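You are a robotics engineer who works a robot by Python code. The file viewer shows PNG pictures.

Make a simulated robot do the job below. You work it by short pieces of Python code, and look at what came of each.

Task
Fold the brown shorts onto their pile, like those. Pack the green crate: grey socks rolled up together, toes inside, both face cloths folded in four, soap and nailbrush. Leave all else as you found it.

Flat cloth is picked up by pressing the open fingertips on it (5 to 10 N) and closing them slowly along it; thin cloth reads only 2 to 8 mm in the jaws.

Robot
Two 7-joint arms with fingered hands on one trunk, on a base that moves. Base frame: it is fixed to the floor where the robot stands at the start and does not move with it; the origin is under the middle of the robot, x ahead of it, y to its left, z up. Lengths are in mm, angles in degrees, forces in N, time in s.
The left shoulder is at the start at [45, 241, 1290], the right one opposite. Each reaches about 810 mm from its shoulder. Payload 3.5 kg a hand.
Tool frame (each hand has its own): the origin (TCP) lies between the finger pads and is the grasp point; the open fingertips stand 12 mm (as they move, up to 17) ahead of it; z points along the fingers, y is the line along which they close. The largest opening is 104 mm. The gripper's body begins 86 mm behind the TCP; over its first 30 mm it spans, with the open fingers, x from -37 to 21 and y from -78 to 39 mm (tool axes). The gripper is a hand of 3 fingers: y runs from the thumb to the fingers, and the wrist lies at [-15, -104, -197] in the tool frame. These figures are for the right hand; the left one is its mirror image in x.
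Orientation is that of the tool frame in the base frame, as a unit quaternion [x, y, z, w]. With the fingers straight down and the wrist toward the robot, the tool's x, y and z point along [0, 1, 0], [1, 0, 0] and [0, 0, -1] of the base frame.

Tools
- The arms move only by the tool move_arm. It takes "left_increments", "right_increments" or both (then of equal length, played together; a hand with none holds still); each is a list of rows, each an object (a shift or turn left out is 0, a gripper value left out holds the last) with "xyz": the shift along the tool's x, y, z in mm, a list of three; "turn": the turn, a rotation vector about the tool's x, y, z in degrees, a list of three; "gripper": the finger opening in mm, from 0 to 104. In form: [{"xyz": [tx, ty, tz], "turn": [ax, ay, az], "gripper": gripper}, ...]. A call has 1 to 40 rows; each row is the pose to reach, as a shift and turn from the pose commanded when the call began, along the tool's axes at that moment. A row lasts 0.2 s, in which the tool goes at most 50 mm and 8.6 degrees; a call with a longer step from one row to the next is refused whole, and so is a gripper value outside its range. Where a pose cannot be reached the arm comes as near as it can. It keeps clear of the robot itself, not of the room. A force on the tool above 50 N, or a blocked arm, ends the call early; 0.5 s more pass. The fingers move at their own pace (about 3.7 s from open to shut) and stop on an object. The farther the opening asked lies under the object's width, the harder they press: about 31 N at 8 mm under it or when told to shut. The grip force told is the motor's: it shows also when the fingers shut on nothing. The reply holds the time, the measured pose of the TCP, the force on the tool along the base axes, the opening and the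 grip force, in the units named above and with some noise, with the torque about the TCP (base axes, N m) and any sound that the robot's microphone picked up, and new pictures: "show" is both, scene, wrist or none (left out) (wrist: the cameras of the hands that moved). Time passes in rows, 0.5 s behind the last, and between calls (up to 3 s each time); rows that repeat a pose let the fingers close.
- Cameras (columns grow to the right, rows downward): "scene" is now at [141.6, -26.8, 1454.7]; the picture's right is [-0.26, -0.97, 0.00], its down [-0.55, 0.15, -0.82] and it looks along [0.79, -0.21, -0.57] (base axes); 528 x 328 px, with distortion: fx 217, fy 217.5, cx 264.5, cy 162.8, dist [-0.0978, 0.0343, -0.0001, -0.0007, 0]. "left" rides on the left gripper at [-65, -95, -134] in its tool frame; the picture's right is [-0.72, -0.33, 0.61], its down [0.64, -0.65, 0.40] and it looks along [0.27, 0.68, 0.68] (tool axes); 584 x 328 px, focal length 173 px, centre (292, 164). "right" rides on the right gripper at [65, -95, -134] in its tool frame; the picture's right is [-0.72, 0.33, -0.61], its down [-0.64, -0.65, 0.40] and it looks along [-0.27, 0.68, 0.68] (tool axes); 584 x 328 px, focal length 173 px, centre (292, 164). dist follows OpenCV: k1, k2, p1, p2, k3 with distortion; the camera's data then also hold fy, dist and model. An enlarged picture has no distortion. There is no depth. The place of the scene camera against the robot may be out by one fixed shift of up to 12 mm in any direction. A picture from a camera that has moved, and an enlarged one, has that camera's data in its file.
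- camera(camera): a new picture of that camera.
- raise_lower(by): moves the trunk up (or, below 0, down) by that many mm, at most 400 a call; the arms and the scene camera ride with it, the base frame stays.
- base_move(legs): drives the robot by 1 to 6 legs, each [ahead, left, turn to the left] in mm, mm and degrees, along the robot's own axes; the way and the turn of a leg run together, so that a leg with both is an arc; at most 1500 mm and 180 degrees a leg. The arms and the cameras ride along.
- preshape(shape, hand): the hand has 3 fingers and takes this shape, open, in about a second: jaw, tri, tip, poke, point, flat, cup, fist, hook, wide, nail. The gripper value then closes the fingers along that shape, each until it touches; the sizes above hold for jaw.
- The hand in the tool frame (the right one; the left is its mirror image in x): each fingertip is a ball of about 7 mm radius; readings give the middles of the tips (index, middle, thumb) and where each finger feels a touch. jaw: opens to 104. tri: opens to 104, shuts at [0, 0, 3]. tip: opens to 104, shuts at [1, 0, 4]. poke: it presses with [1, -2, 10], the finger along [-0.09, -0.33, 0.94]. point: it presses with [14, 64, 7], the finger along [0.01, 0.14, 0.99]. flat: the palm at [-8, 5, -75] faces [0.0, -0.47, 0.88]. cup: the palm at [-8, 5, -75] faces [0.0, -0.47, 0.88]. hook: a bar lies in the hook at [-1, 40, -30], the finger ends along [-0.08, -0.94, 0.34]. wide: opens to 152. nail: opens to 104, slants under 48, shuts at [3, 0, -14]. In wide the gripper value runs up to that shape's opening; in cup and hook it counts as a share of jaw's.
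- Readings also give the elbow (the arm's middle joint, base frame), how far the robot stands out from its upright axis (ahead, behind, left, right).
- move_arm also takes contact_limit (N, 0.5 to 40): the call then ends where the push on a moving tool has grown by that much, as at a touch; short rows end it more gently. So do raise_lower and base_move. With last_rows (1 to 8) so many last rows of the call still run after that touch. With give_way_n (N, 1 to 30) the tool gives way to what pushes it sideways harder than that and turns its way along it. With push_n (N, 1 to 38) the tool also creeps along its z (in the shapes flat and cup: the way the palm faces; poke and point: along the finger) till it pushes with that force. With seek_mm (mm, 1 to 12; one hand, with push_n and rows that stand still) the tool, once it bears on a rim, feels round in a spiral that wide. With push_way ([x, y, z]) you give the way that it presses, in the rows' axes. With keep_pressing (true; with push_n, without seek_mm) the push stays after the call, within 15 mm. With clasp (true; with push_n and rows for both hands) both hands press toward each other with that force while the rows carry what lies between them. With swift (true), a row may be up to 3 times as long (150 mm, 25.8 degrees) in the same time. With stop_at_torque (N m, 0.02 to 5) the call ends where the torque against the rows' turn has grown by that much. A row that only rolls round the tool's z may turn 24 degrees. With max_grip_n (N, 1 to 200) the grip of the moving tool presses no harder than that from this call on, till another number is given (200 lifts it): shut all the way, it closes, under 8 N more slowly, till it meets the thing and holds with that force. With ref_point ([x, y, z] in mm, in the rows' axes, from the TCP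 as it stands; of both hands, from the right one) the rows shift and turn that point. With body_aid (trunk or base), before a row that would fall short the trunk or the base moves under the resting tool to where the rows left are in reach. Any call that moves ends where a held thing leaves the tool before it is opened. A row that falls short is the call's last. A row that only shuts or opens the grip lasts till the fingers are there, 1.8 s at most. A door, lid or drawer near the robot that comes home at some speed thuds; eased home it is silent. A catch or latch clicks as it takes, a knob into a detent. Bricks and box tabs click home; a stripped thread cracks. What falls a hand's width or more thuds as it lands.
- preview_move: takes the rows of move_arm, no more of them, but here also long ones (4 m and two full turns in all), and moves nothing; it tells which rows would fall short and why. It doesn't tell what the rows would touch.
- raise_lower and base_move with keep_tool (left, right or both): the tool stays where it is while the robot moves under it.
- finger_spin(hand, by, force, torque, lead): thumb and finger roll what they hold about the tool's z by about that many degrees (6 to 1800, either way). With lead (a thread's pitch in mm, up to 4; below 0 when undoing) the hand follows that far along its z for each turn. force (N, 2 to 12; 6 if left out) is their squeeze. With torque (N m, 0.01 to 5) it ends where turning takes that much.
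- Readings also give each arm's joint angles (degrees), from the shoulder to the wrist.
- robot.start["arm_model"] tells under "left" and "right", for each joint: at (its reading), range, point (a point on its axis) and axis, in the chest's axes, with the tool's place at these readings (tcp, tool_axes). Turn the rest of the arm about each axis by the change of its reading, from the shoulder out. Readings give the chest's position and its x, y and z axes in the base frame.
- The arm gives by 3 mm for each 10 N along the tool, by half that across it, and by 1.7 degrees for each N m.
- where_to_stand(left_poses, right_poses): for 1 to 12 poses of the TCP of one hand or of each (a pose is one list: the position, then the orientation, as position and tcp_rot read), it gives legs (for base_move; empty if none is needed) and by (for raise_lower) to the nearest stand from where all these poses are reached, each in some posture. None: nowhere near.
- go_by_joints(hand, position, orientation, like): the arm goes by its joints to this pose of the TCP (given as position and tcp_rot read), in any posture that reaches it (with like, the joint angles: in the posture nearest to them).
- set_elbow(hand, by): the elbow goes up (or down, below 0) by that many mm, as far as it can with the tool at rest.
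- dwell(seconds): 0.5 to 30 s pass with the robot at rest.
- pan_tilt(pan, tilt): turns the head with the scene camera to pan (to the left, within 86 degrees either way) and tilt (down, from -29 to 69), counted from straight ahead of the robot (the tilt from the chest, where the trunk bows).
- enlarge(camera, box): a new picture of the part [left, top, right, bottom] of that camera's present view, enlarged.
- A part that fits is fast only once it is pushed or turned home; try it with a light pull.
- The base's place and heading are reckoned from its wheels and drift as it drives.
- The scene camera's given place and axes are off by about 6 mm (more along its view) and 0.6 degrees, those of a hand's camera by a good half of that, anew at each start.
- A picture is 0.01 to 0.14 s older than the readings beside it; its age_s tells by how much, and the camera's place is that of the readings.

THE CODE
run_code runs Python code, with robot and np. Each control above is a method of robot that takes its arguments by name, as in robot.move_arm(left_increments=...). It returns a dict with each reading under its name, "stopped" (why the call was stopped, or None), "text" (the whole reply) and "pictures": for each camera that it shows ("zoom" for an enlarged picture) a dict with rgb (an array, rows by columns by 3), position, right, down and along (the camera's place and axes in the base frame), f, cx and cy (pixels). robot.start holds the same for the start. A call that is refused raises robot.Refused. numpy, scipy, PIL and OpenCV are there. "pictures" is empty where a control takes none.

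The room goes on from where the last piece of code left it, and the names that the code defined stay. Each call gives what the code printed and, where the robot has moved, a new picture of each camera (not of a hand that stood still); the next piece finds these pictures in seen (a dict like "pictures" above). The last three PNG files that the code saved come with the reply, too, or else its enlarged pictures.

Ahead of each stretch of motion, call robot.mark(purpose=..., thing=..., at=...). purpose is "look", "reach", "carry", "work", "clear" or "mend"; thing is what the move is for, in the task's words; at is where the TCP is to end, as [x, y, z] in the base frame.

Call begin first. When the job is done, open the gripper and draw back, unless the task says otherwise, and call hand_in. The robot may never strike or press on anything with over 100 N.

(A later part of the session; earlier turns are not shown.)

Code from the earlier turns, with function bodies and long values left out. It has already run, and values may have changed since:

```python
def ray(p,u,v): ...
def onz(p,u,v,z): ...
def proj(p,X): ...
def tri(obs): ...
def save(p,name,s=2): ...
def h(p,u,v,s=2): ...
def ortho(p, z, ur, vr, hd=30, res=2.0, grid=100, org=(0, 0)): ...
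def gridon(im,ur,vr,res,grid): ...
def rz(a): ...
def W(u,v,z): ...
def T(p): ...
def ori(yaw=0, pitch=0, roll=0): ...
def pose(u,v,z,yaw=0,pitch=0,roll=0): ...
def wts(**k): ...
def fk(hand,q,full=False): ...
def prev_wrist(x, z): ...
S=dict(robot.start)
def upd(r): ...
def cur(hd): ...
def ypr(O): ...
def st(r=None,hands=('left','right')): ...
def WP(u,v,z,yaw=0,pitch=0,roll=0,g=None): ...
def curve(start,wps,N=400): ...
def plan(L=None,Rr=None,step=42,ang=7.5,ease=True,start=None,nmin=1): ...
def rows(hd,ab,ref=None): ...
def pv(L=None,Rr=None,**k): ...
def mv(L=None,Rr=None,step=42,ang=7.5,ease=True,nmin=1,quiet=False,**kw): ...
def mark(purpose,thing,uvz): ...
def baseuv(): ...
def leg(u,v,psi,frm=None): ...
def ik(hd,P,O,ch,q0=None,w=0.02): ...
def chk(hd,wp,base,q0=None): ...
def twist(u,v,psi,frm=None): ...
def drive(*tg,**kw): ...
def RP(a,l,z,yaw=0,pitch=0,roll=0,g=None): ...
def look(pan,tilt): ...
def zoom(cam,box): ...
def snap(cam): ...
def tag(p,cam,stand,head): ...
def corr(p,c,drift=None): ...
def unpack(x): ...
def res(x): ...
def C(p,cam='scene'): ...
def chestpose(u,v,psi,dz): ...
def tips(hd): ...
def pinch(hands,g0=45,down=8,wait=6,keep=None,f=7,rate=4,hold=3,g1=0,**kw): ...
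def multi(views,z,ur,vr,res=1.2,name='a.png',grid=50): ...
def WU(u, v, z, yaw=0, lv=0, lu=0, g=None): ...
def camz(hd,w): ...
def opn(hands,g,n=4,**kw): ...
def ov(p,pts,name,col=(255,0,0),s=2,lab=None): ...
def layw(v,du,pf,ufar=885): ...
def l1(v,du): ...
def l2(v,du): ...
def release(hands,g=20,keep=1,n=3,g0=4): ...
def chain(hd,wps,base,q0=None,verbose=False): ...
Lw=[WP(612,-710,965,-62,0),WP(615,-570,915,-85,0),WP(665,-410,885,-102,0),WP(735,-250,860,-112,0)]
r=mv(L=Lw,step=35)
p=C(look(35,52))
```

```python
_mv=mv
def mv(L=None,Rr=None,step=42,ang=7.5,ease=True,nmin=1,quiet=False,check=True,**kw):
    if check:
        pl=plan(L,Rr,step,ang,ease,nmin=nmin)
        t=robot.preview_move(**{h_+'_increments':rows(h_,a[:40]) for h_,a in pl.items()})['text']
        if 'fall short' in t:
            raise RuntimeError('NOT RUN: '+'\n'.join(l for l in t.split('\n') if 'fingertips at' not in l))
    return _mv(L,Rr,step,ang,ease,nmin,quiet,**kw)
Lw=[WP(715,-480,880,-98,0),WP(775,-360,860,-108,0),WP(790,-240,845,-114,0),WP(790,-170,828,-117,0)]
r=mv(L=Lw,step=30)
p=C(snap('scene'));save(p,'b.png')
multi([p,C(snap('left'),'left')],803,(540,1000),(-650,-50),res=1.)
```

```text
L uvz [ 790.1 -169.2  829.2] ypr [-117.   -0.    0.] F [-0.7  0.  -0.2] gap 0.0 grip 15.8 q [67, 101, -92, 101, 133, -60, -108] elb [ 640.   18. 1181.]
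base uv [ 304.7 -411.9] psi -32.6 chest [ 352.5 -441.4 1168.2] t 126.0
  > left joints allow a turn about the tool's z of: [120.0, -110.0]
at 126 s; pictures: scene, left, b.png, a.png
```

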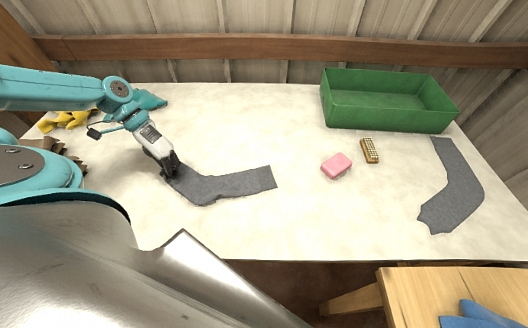

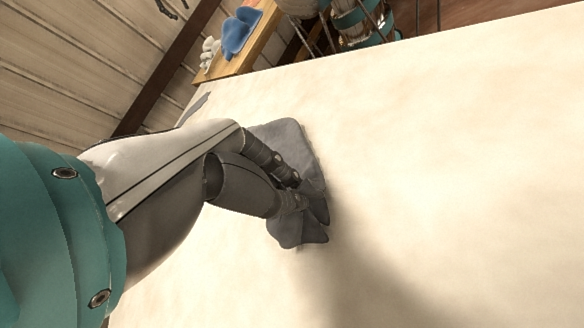

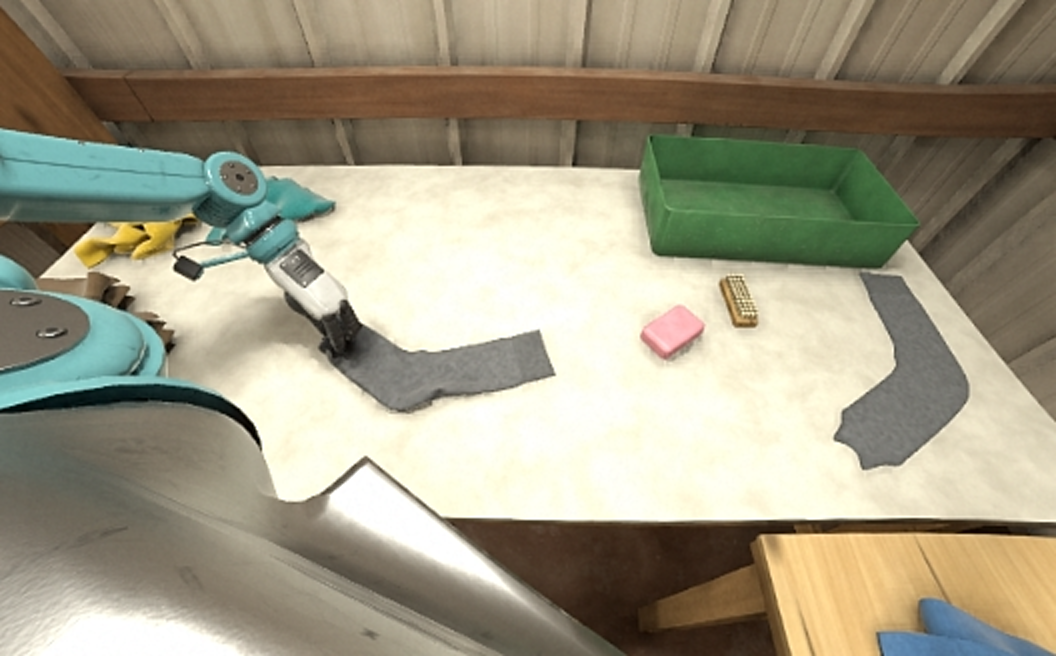

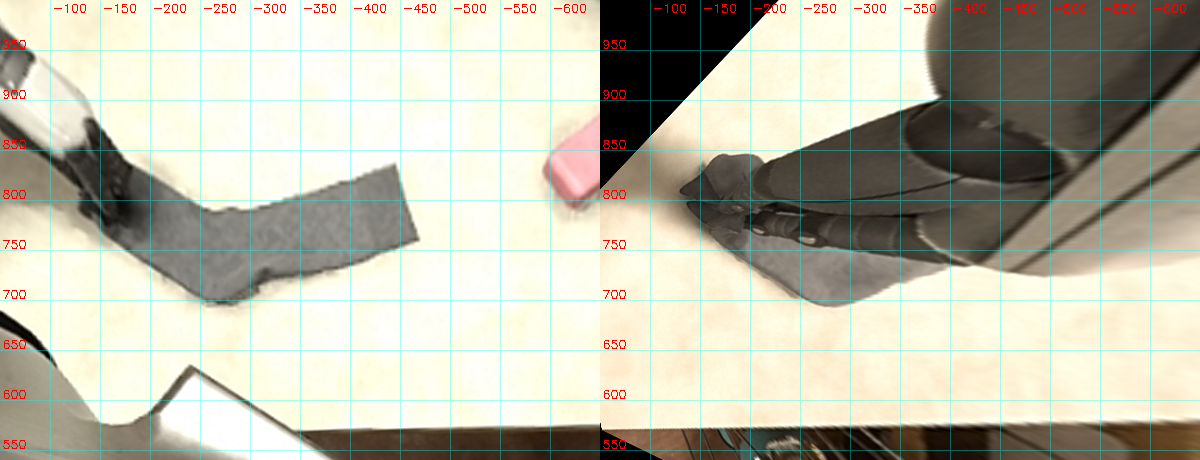

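```python
def spread(hands,g=60,keep=1,f=3,down=10,rate=5,wait=3):
    inc={}
    for hd in hands:
        k=keep[hd] if isinstance(keep,dict) else keep
        rw=[{'xyz':[0,0,down*min(1,(i+1)/2)]} for i in range(wait)]
        for gg in list(np.arange(12,g,rate))+[g,g]: rw.append({'xyz':[0,float(-k*gg/2),down],'gripper':float(gg)})
        inc[hd+'_increments']=rw
    r=upd(robot.move_arm(**inc,push_n=f));st(r,hands);return r
r=spread(('left',),g=58,down=12)
mark('reach','second grey sock',(690,-870,830))
p0=T(cur('left')[0])
r=mv(L=[WP(p0[0],p0[1],860,-117,0,g=58),WP(830,-400,960,-90,0,g=58),WP(740,-760,900,-65,0,g=58)])
p=C(snap('scene'));save(p,'b.png')
multi([p,C(snap('left'),'left')],803,(540,1000),(-1100,-50),res=1.3)
```

```text
L uvz [ 803.7 -143.8  815.9] ypr [-117.   -0.    0.] F [-0.3  0.2 -0.3] gap 56.4 grip 0.1 q [66, 99, -93, 94, 136, -63, -114] elb [ 647.   14. 1175.]
base uv [ 304.7 -411.9] psi -32.6 chest [ 352.6 -441.5 1168.2] t 129.8
  > left joints allow a turn about the tool's z of: [110.0, -110.0]
L uvz [ 739.6 -759.6  902.5] ypr [-65.   1.  -0.] F [-0.9  0.9  0.6] gap 56.4 grip 0.1 q [81, 11, -79, 86, 46, -68, 44] elb [ 757. -383. 1077.]
base uv [ 304.7 -411.9] psi -32.6 chest [ 352.8 -441.3 1167.5] t 134.0
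  > left joints allow a turn about the tool's z of: [80.0, -90.0]
at 134 s; pictures: scene, left, b.png, a.png
```

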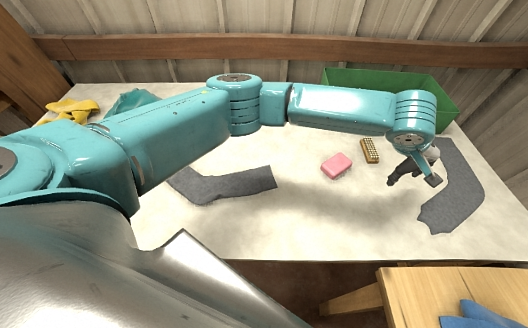

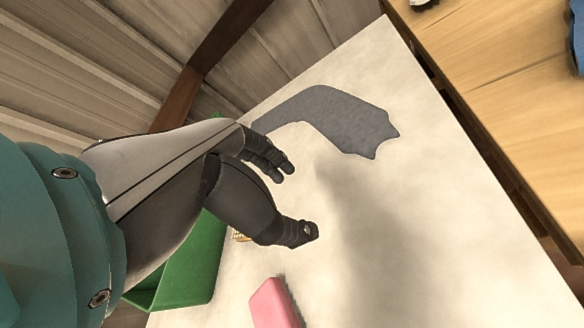

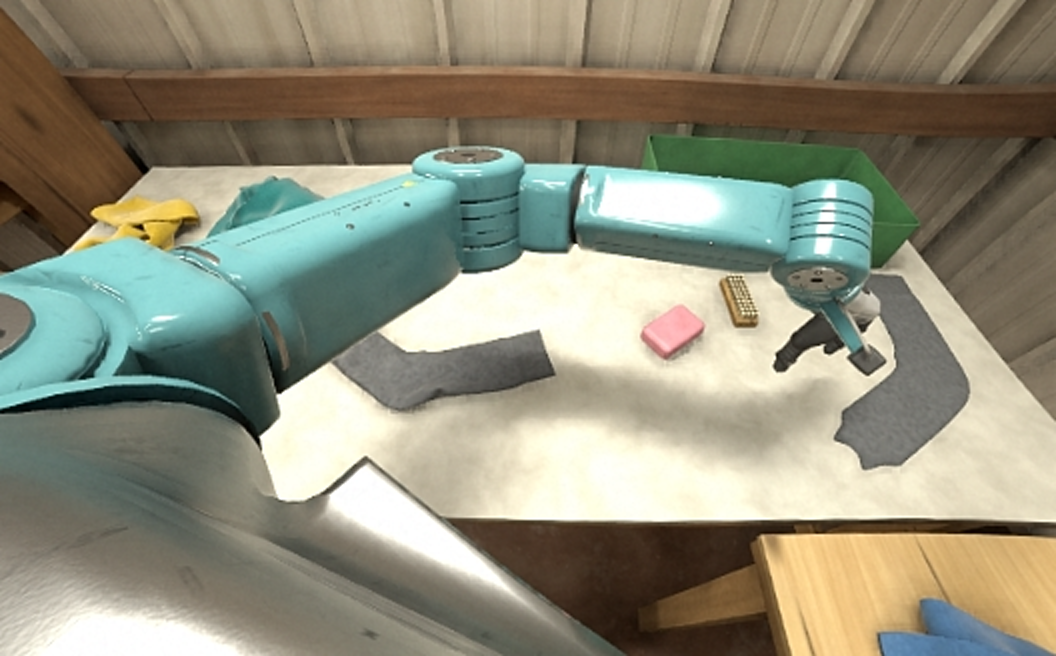

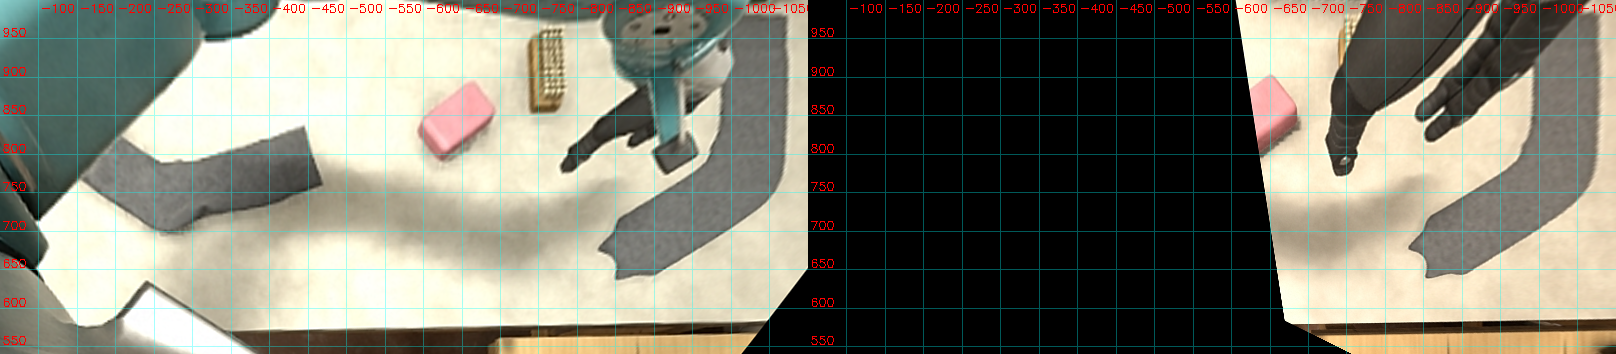

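```python
r=drive((305,-412,-48))
zl=C(zoom('left',[230,40,480,280]),'left')
multi([C(r['pictures']['scene']),zl],803,(580,1000),(-1100,-750),res=.7)
```

```text
L uvz [ 633.4 -861.7  902.9] ypr [-80.   0.  -0.] F [-0.4  0.8  0.2] gap 56.4 grip 0.0 q [81, 11, -79, 86, 47, -68, 44] elb [ 749. -502. 1077.]
R uvz [ 289.4 -991.2 1005.9] ypr [-48.  10.   0.] F [-0.3  0.5 -0.5] gap 43.4 grip 0.0 q [42, 114, -41, 136, 61, -36, 55] elb [ -59. -790. 1263.]
base uv [ 308.1 -410.1] psi -48.1 chest [ 343.3 -453.  1167.6] t 135.4
at 135 s; pictures: scene, right, left, a.png
```

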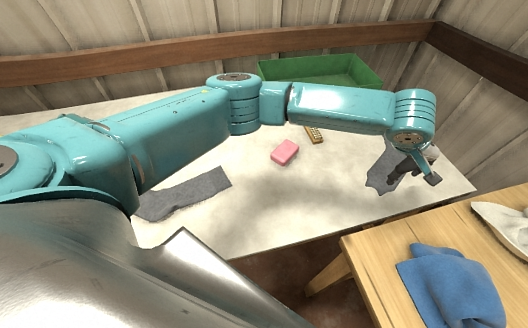

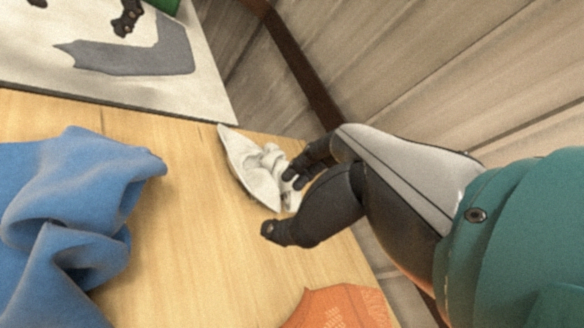

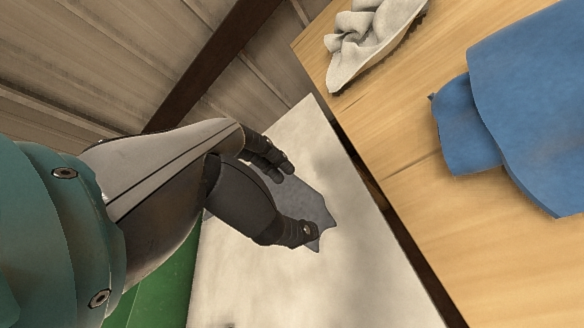

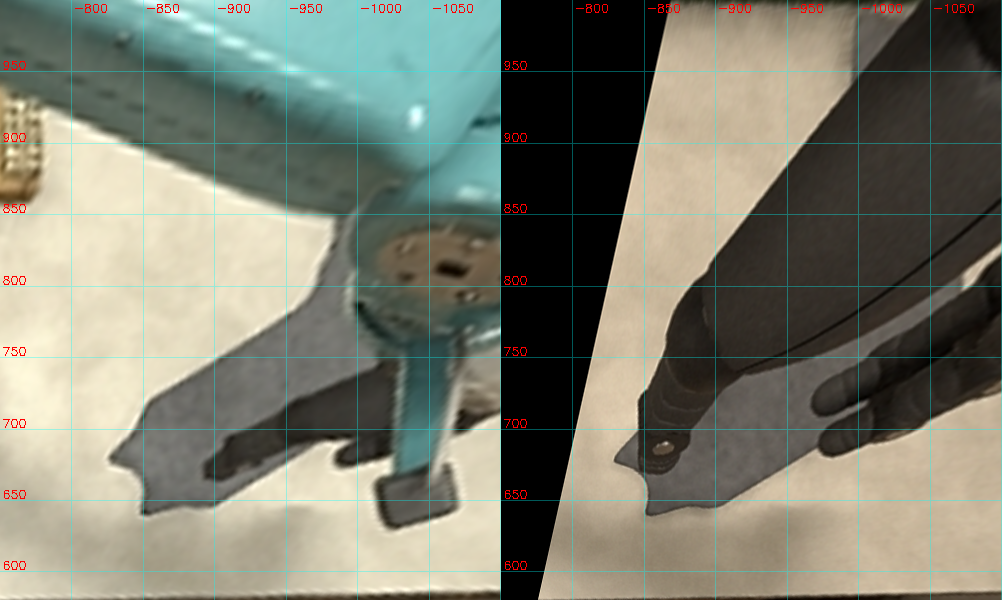

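```python
r=mv(L=[WP(680,-885,860,-62,0,g=60),WP(692,-890,826,-57,0,g=60)],quiet=True)
r=pinch(('left',),60,down=8,wait=5,f=7,keep={'left':.6},max_grip_n=16);print(S['left_fingertips'])
save(zoom('left',[230,100,430,280]),'a.png');save(zoom('right',[20,0,200,120]),'b.png')
```

```text
L uvz [ 700.2 -904.   811.9] ypr [-57.   0.   0.] F [-1.8  2.1  7.5] gap 9.9 grip 16.4 q [75, -1, -79, 56, 33, -61, 56] elb [ 697. -533. 1044.]
base uv [ 308.1 -410.2] psi -48.1 chest [ 342.4 -452.5 1167.7] t 141.7
  > left joints allow a turn about the tool's z of: [50.0, -40.0]
[[-6.0, 10.4, 3.2], [11.6, 9.3, 1.7], [-0.5, -4.4, 0.4]]
at 142 s; pictures: scene, left, a.png, b.png
```

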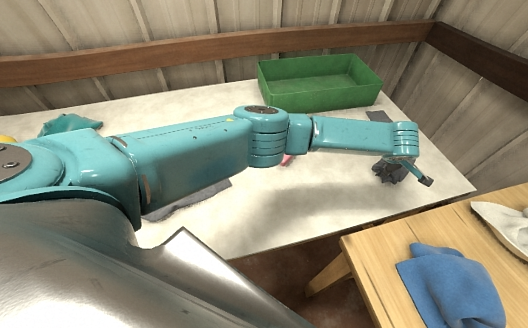

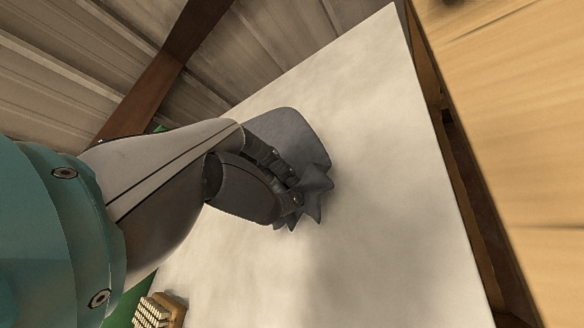

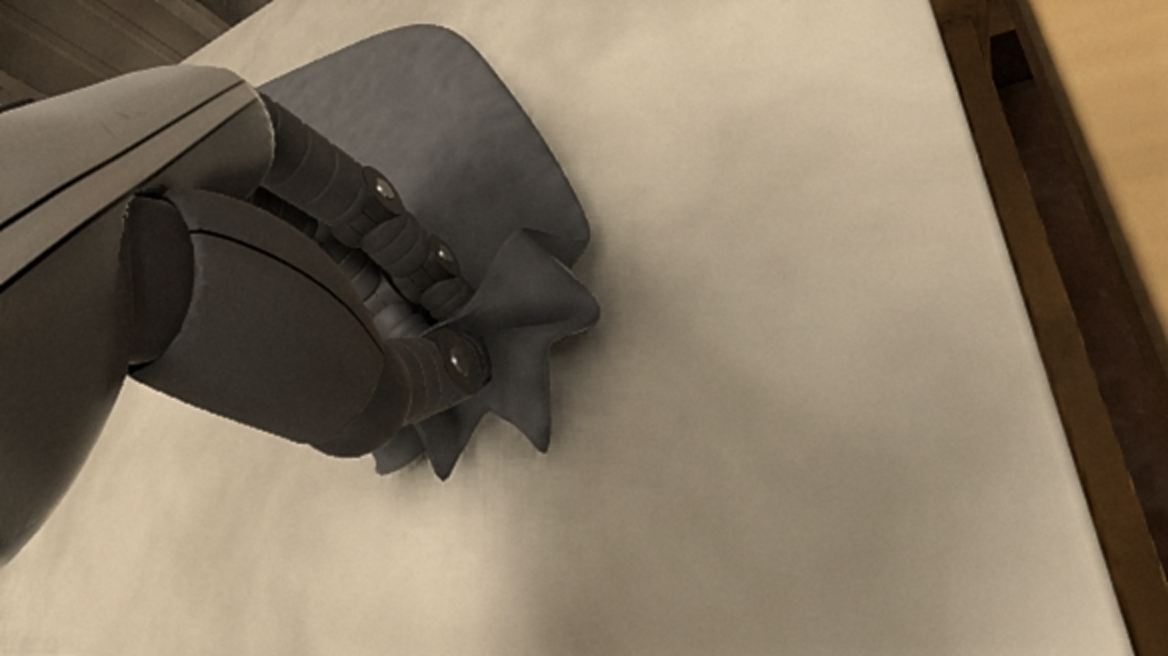

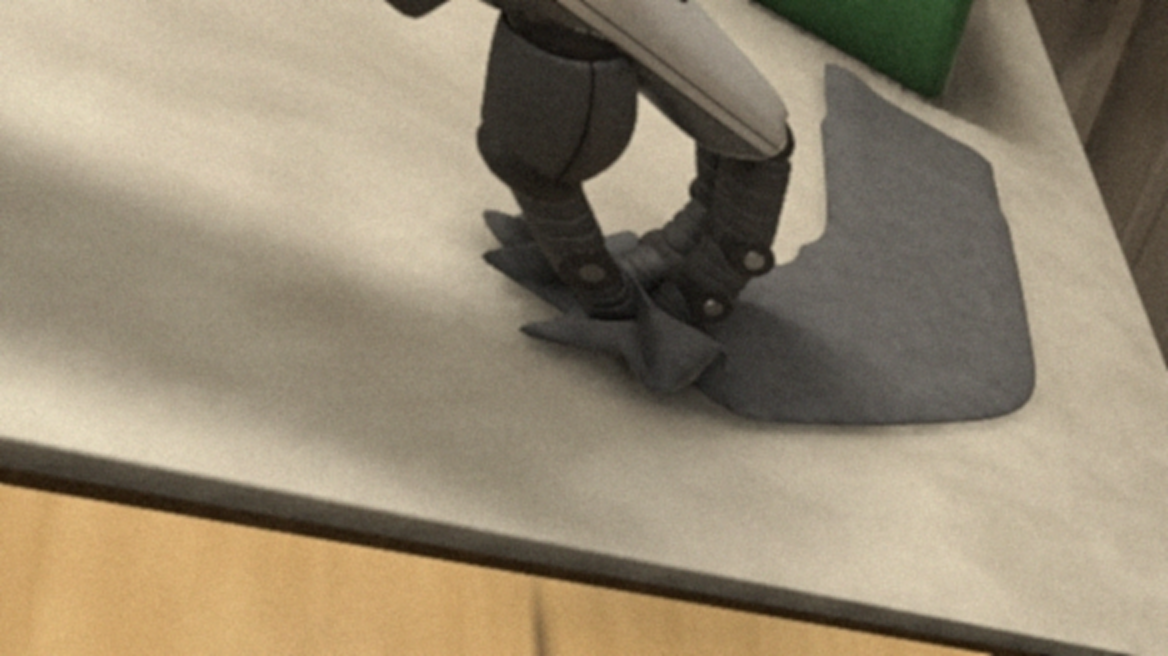

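```python
mark('carry','second grey sock',(675,-770,1185))
r=mv(L=[WP(695,-880,880,-57,0),WP(680,-820,1030,-62,10),WP(675,-765,1190,-80,25)],step=28);print(S['left_fingertips'])
save(zoom('scene',[250,0,500,260]),'a.png');save(snap('right'),'b.png')
```

```text
L uvz [ 675.6 -766.7 1187.6] ypr [-80.  25.  -0.] F [ 0.3  0.7 -0.2] gap 7.0 grip 15.6 q [97, 31, -54, 118, 57, -82, 48] elb [ 818. -416. 1170.]
base uv [ 308.1 -410.2] psi -48.1 chest [ 342.8 -453.2 1168. ] t 145.4
  > left joints allow a turn about the tool's z of: [190.0, -160.0]
[[-6.5, 9.4, 4.6], [10.0, 9.5, 2.5], [-0.5, -4.4, 0.4]]
at 146 s; pictures: scene, left, a.png, b.png
```

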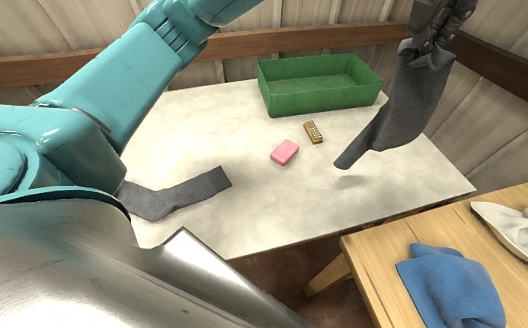

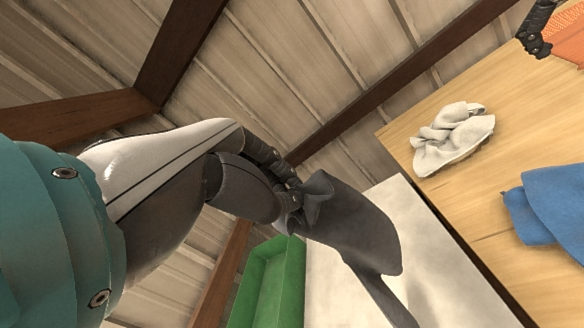

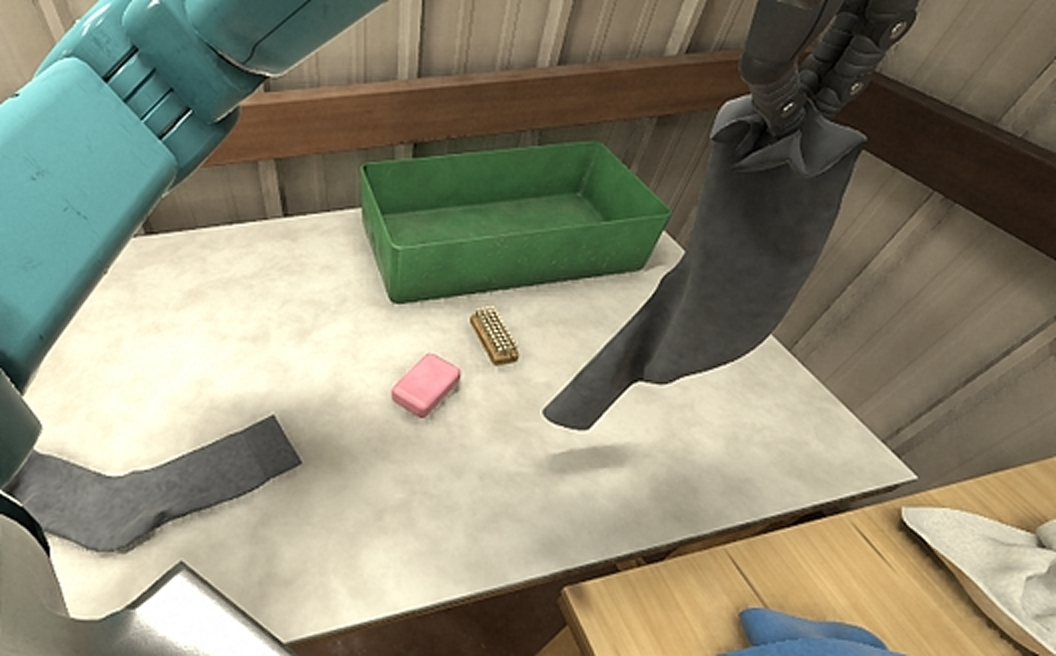

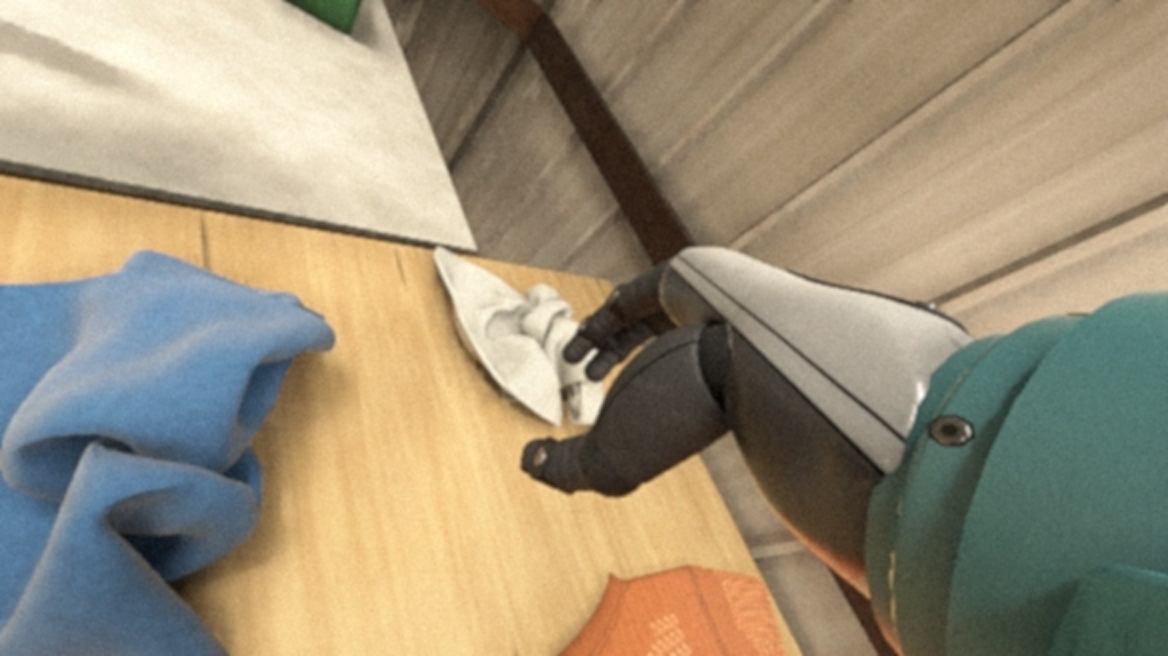

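```python
upd(robot.pan_tilt(pan=12,tilt=40))
mark('carry','second grey sock',(790,-455,1180))
r=drive((295,-400,-10))
r=mv(L=[WP(775,-465,1180,-85,25)],step=25,ang=6)
zs=C(zoom('scene',[200,20,440,240]));save(zs,'a.png');zr=C(snap('right'),'right');save(zr,'b.png');zl=C(snap('left'),'left');save(zl,'c.png')
```

```text
L uvz [ 802.2 -455.4 1187.1] ypr [-42.  25.  -0.] F [-1.1  1.   0.9] gap 7.0 grip 16.3 q [97, 31, -54, 118, 57, -82, 48] elb [ 701.  -90. 1170.]
R uvz [ 633.1 -869.4 1005.7] ypr [-10.  10.  -0.] F [-0.8  0.1  0.2] gap 43.4 grip 0.1 q [42, 114, -41, 136, 61, -36, 55] elb [ 235. -923. 1263.]
base uv [ 293.6 -396.2] psi -10.3 chest [ 347.2 -410.4 1168. ] t 152.6
L uvz [ 774.9 -464.6 1180.6] ypr [-85.  25.  -0.] F [-0.9 -0.4  0.4] gap 7.0 grip 15.8 q [88, 31, -44, 102, 96, -70, -7] elb [ 697.  -88. 1132.]
base uv [ 293.6 -396.1] psi -10.3 chest [ 347.2 -410.2 1168. ] t 154.8
  > left joints allow a turn about the tool's z of: [140.0, -210.0]
at 156 s; pictures: scene, right, left, a.png, b.png, c.png
```

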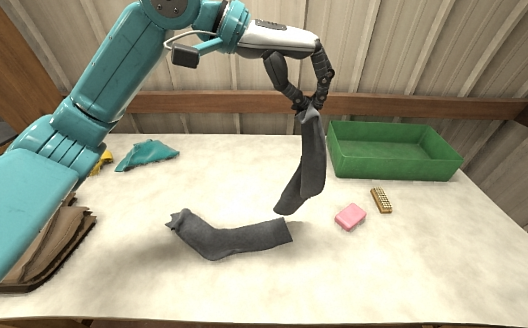

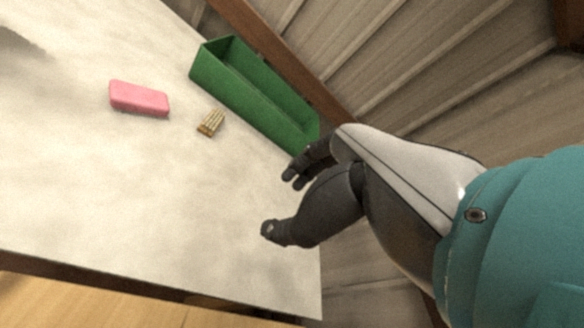

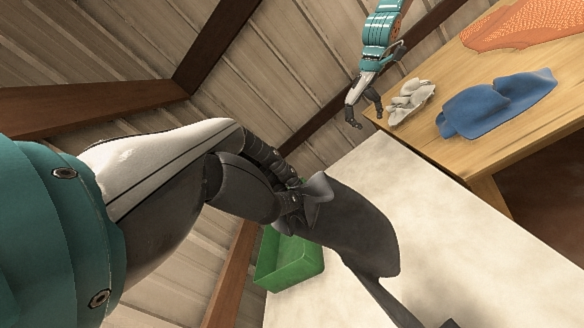

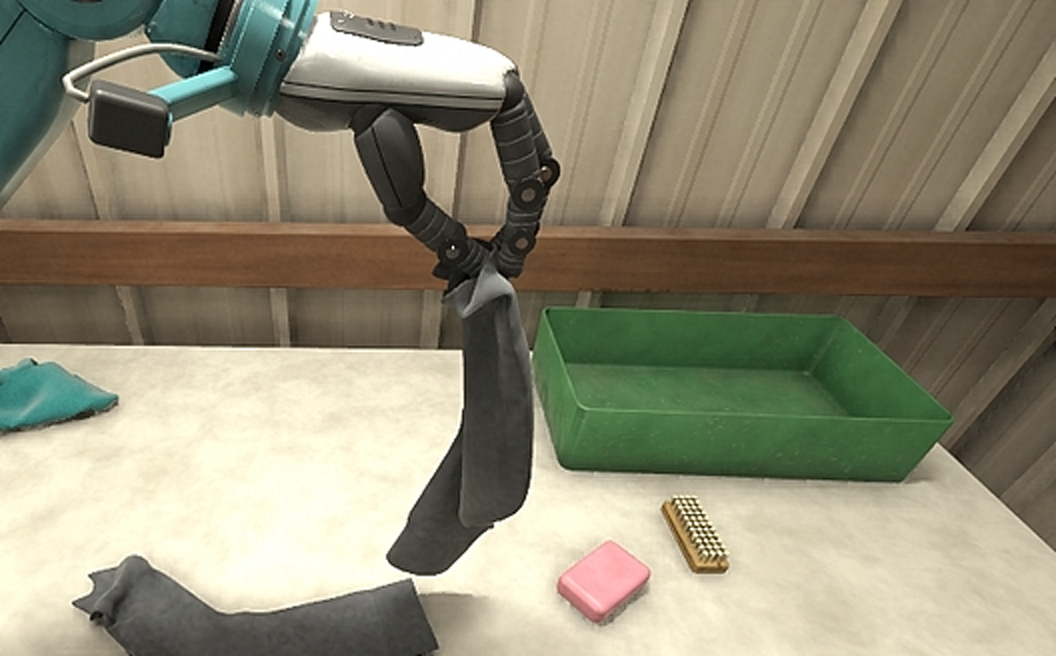

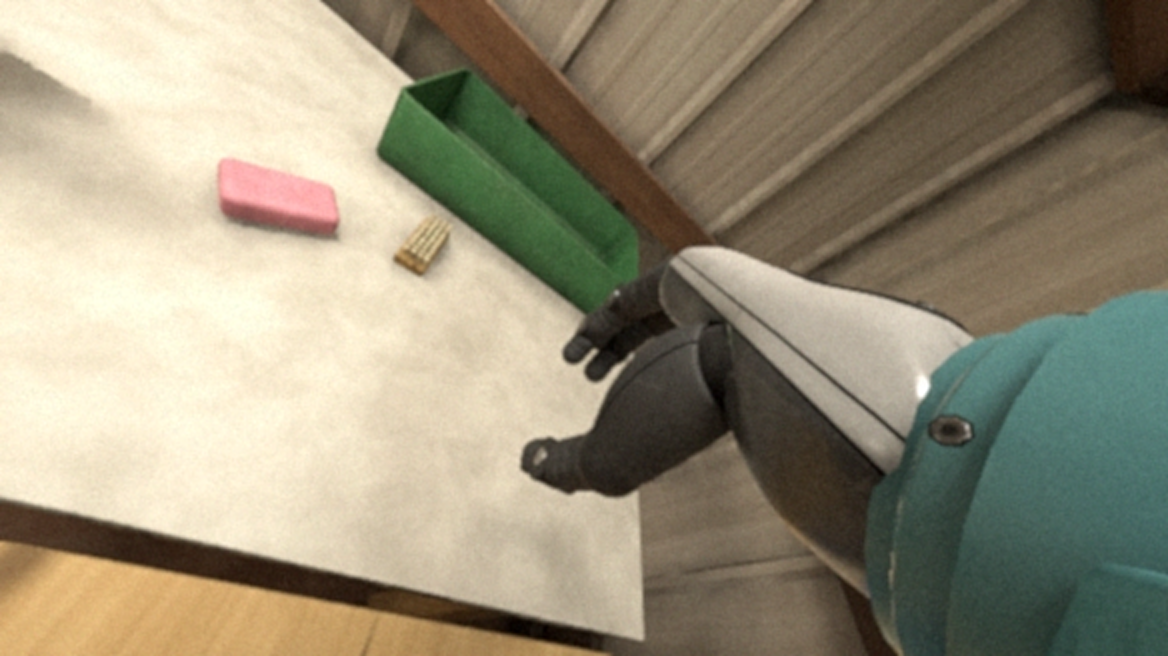

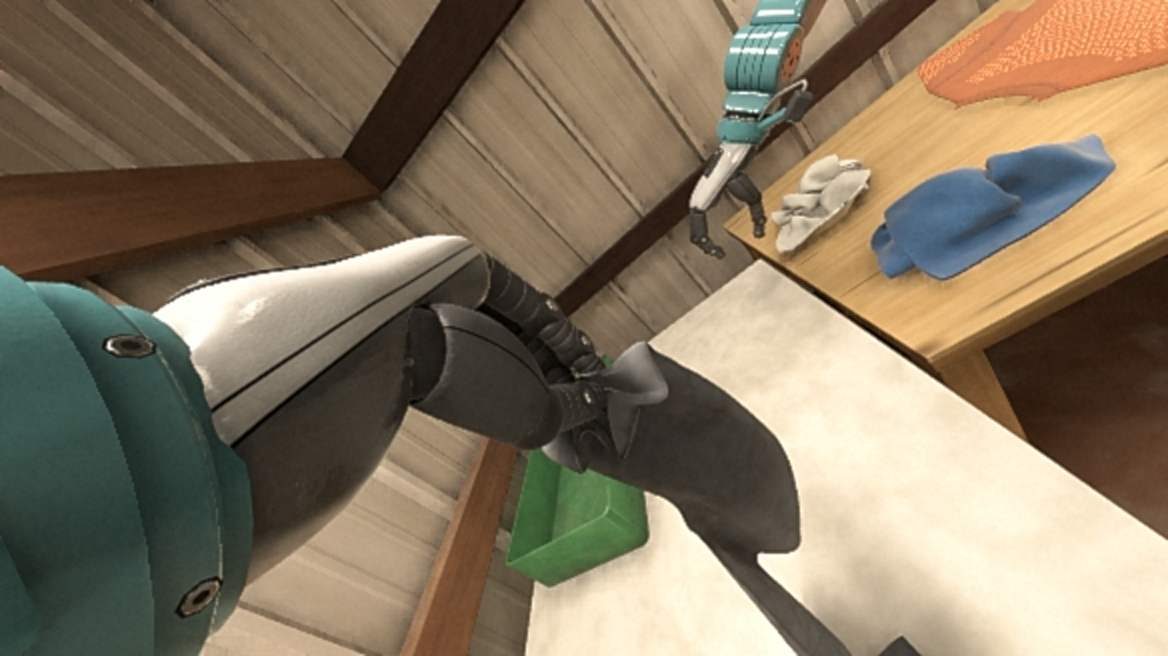

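```python
for u,v in[(388,555),(440,572),(408,525)]:
    print([T(onz(*h(zs,u,v),z)).round() for z in(830,850,870)])
X_,e=tri([h(zs,495,522),h(zl,757,554)]);print('notch',T(X_),e)
X_,e=tri([h(zs,464,428),h(zl,685,515)]);print('ankle',T(X_),e)
z2=C(zoom('scene',[150,150,350,275]));save(z2,'b.png')
multi([z2],803,(640,950),(-560,-60),res=.5)
```

```text
[array([ 842., -425.,  830.]), array([ 827., -424.,  850.]), array([ 811., -423.,  870.])]
[array([ 823., -476.,  830.]), array([ 808., -473.,  850.]), array([ 793., -470.,  870.])]
[array([ 882., -446.,  830.]), array([ 865., -445.,  850.]), array([ 848., -443.,  870.])]
notch [ 817.7 -515.4  910.3] [1.8, 1.8]
ankle [ 807.4 -478.4 1037.4] [7.8, 7.8]
at 157 s; pictures: b.png, a.png
```

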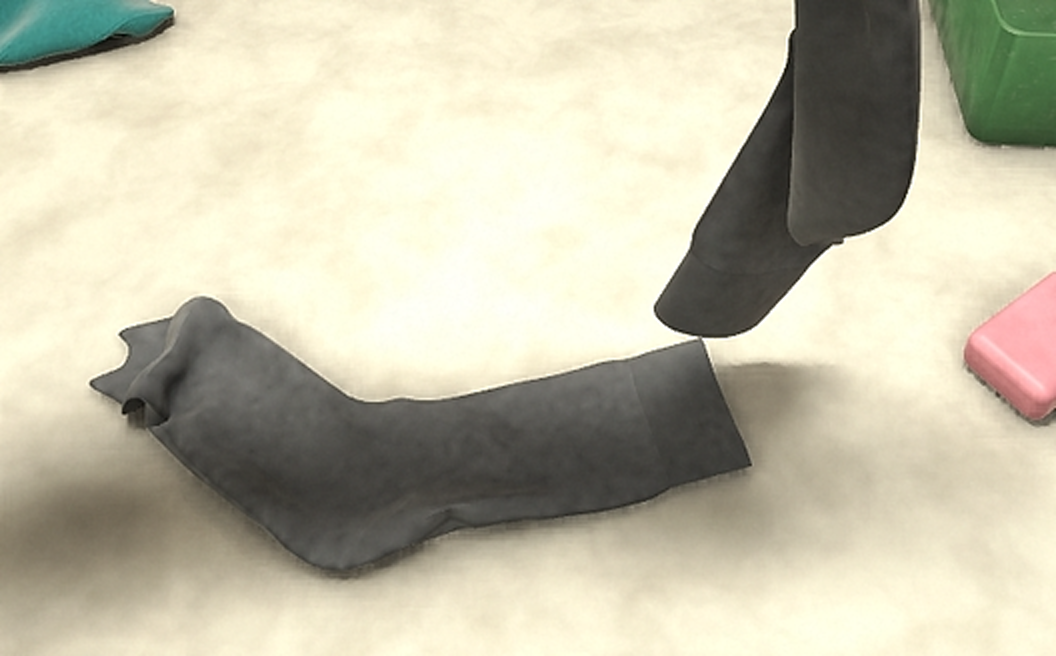

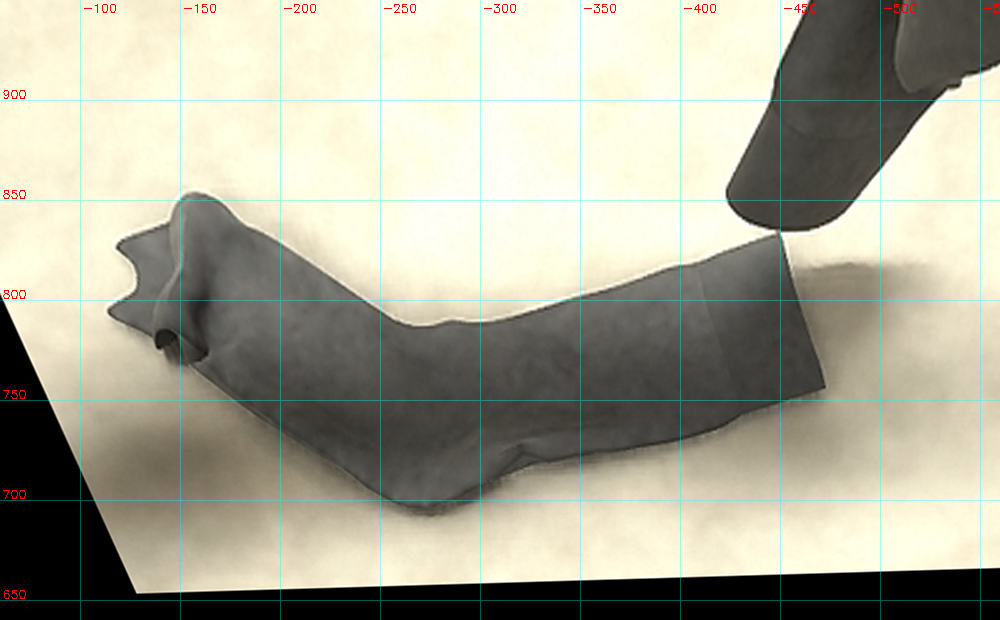

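```python
mark('carry','second grey sock',(800,-165,828))
r=mv(L=[WP(758,-470,1165,-130,22),WP(758,-455,1135,-133,20),WP(762,-395,1088,-130,18),WP(768,-335,1025,-127,15)],step=22,ang=6)
z2=C(zoom('scene',[150,90,390,275]));save(z2,'b.png');save(snap('left'),'c.png')
```

```text
L uvz [ 768.5 -334.3 1024.8] ypr [-127.   15.    0.] F [-0.9 -0.4  0.7] gap 7.0 grip 16.0 q [73, 35, -41, 86, 115, -102, -63] elb [ 674.  -64. 1069.]
base uv [ 293.6 -396.1] psi -10.3 chest [ 347.3 -410.1 1167.6] t 160.5
  > left joints allow a turn about the tool's z of: [100.0, -260.0]
at 161 s; pictures: scene, left, b.png, c.png
```

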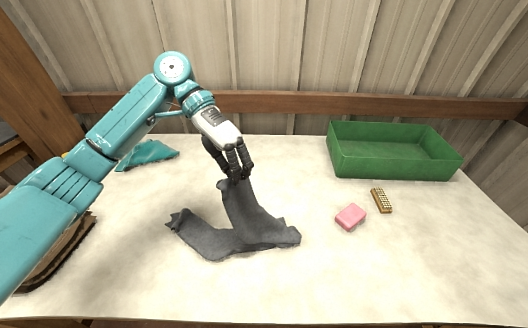

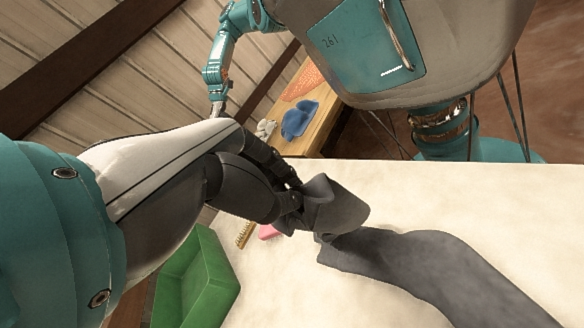

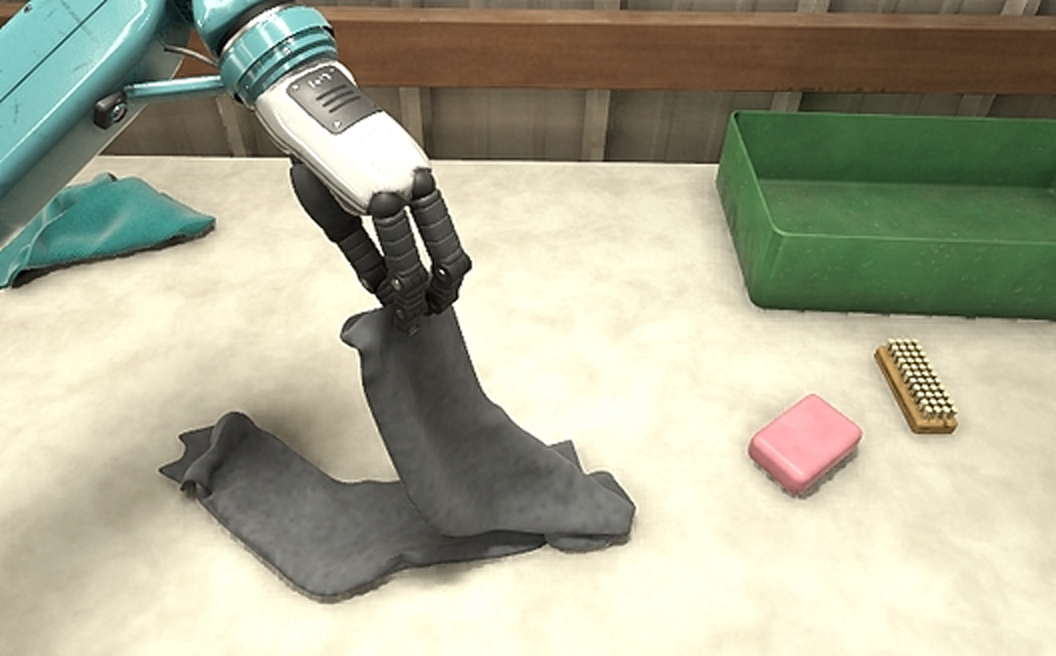

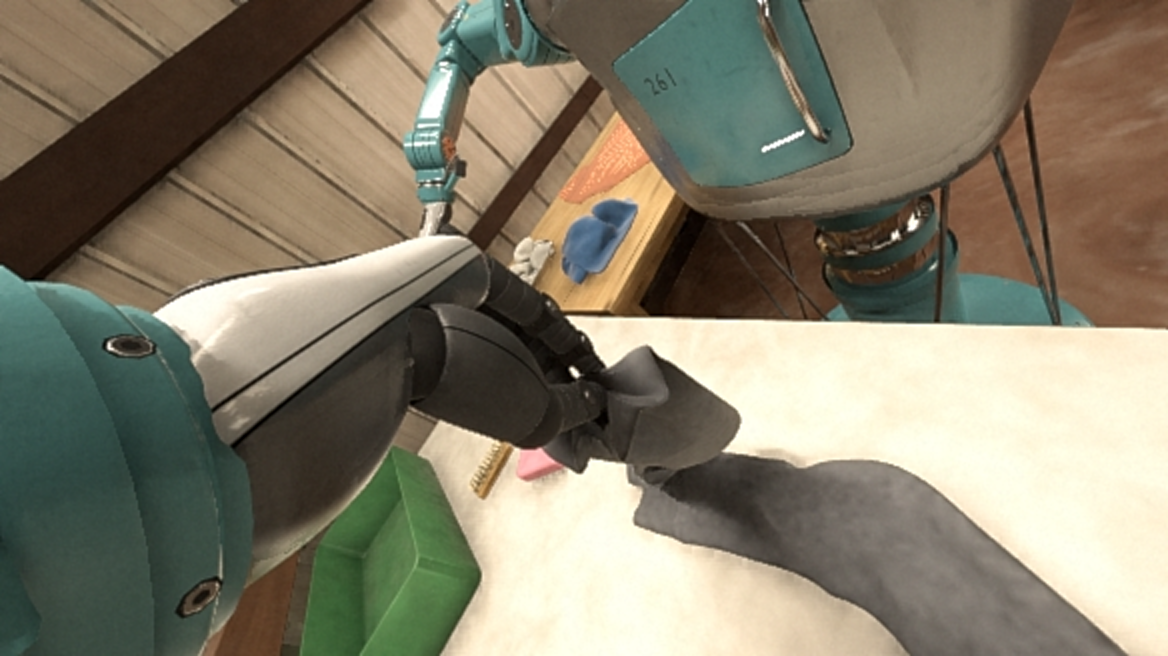

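```python
r=mv(L=[WP(775,-270,965,-126,10),WP(790,-200,890,-125,5),WP(802,-160,840,-125,0)],step=22,ang=6)
z2=C(zoom('scene',[150,150,350,275]));save(z2,'b.png')
multi([z2],806,(640,950),(-560,-60),res=.5)
```

```text
L uvz [ 801.4 -160.3  839.2] ypr [-125.    0.    0.] F [-0.9 -0.   0.3] gap 7.0 grip 16.4 q [55, 50, -44, 76, 99, -98, -97] elb [ 610.   10. 1037.]
base uv [ 293.6 -396.1] psi -10.3 chest [ 347.1 -410.1 1168.5] t 164.1
  > left joints allow a turn about the tool's z of: [100.0, -230.0]
at 164 s; pictures: scene, left, b.png, a.png
```

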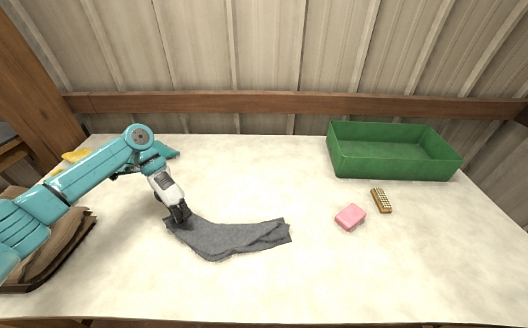

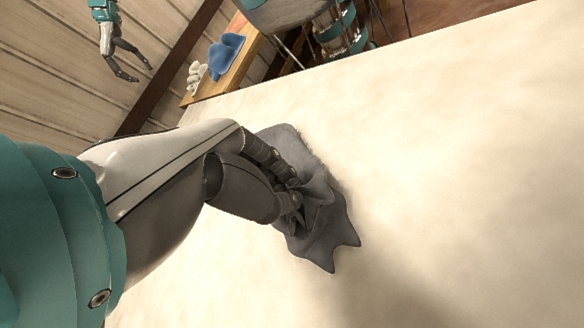

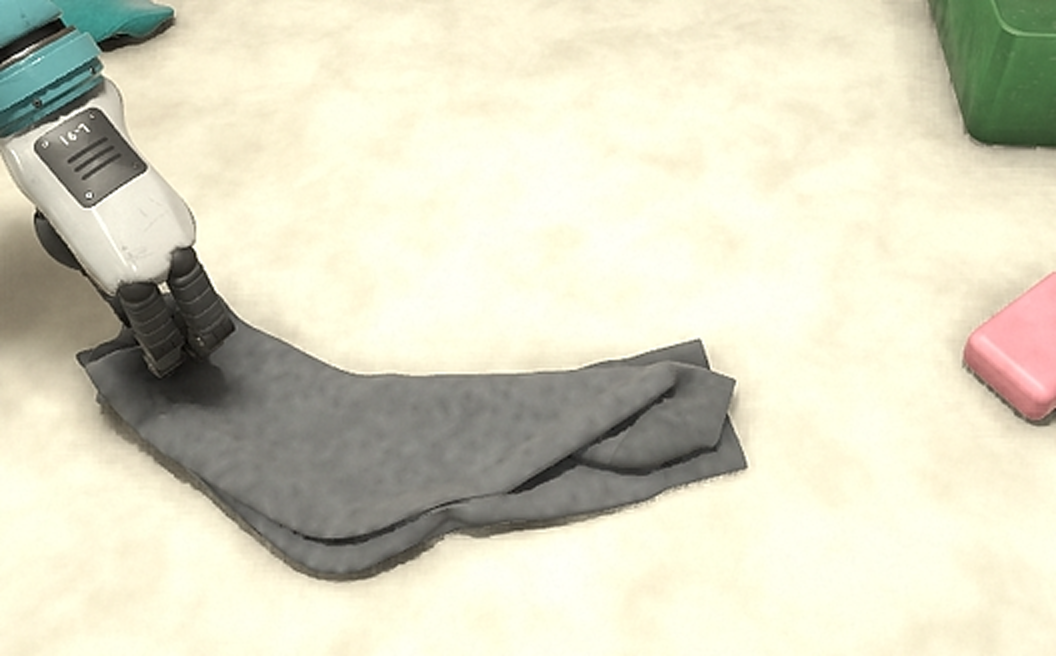

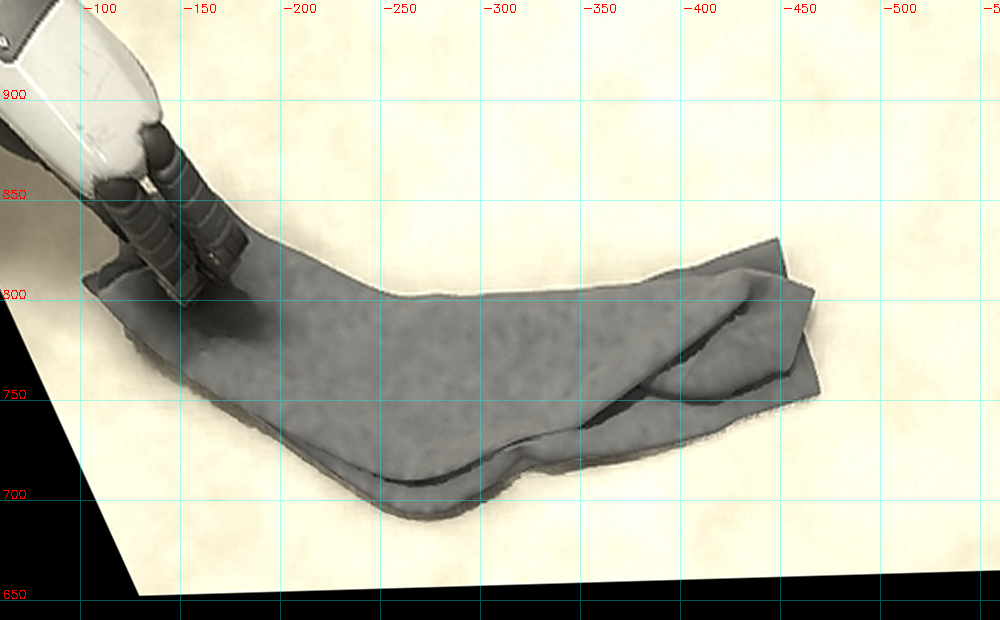

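```python
mark('work','grey socks',(818,-135,815))
r=spread(('left',),g=62,down=21,wait=5,f=3.5)
z2=C(zoom('scene',[150,170,260,275]));save(z2,'b.png');zl=C(zoom('left',[230,110,430,328]),'left');save(zl,'c.png')
multi([z2,zl],806,(700,900),(-260,-40),res=.4);print(tips('left'))
```

```text
L uvz [ 819.3 -134.9  818.4] ypr [-125.    0.    0.] F [-0.2 -0.2 -0.1] gap 61.9 grip 0.0 q [57, 48, -44, 66, 97, -100, -105] elb [ 619.   -0. 1035.]
base uv [ 293.6 -396.1] psi -10.3 chest [ 347.1 -410.1 1168.5] t 168.0
  > left joints allow a turn about the tool's z of: [80.0, -240.0]
[[ 793.1 -161.6  813.9]
 [ 806.3 -172.7  814.1]
 [ 841.3 -103.2  815.4]]
at 168 s; pictures: scene, left, b.png, c.png, a.png
```

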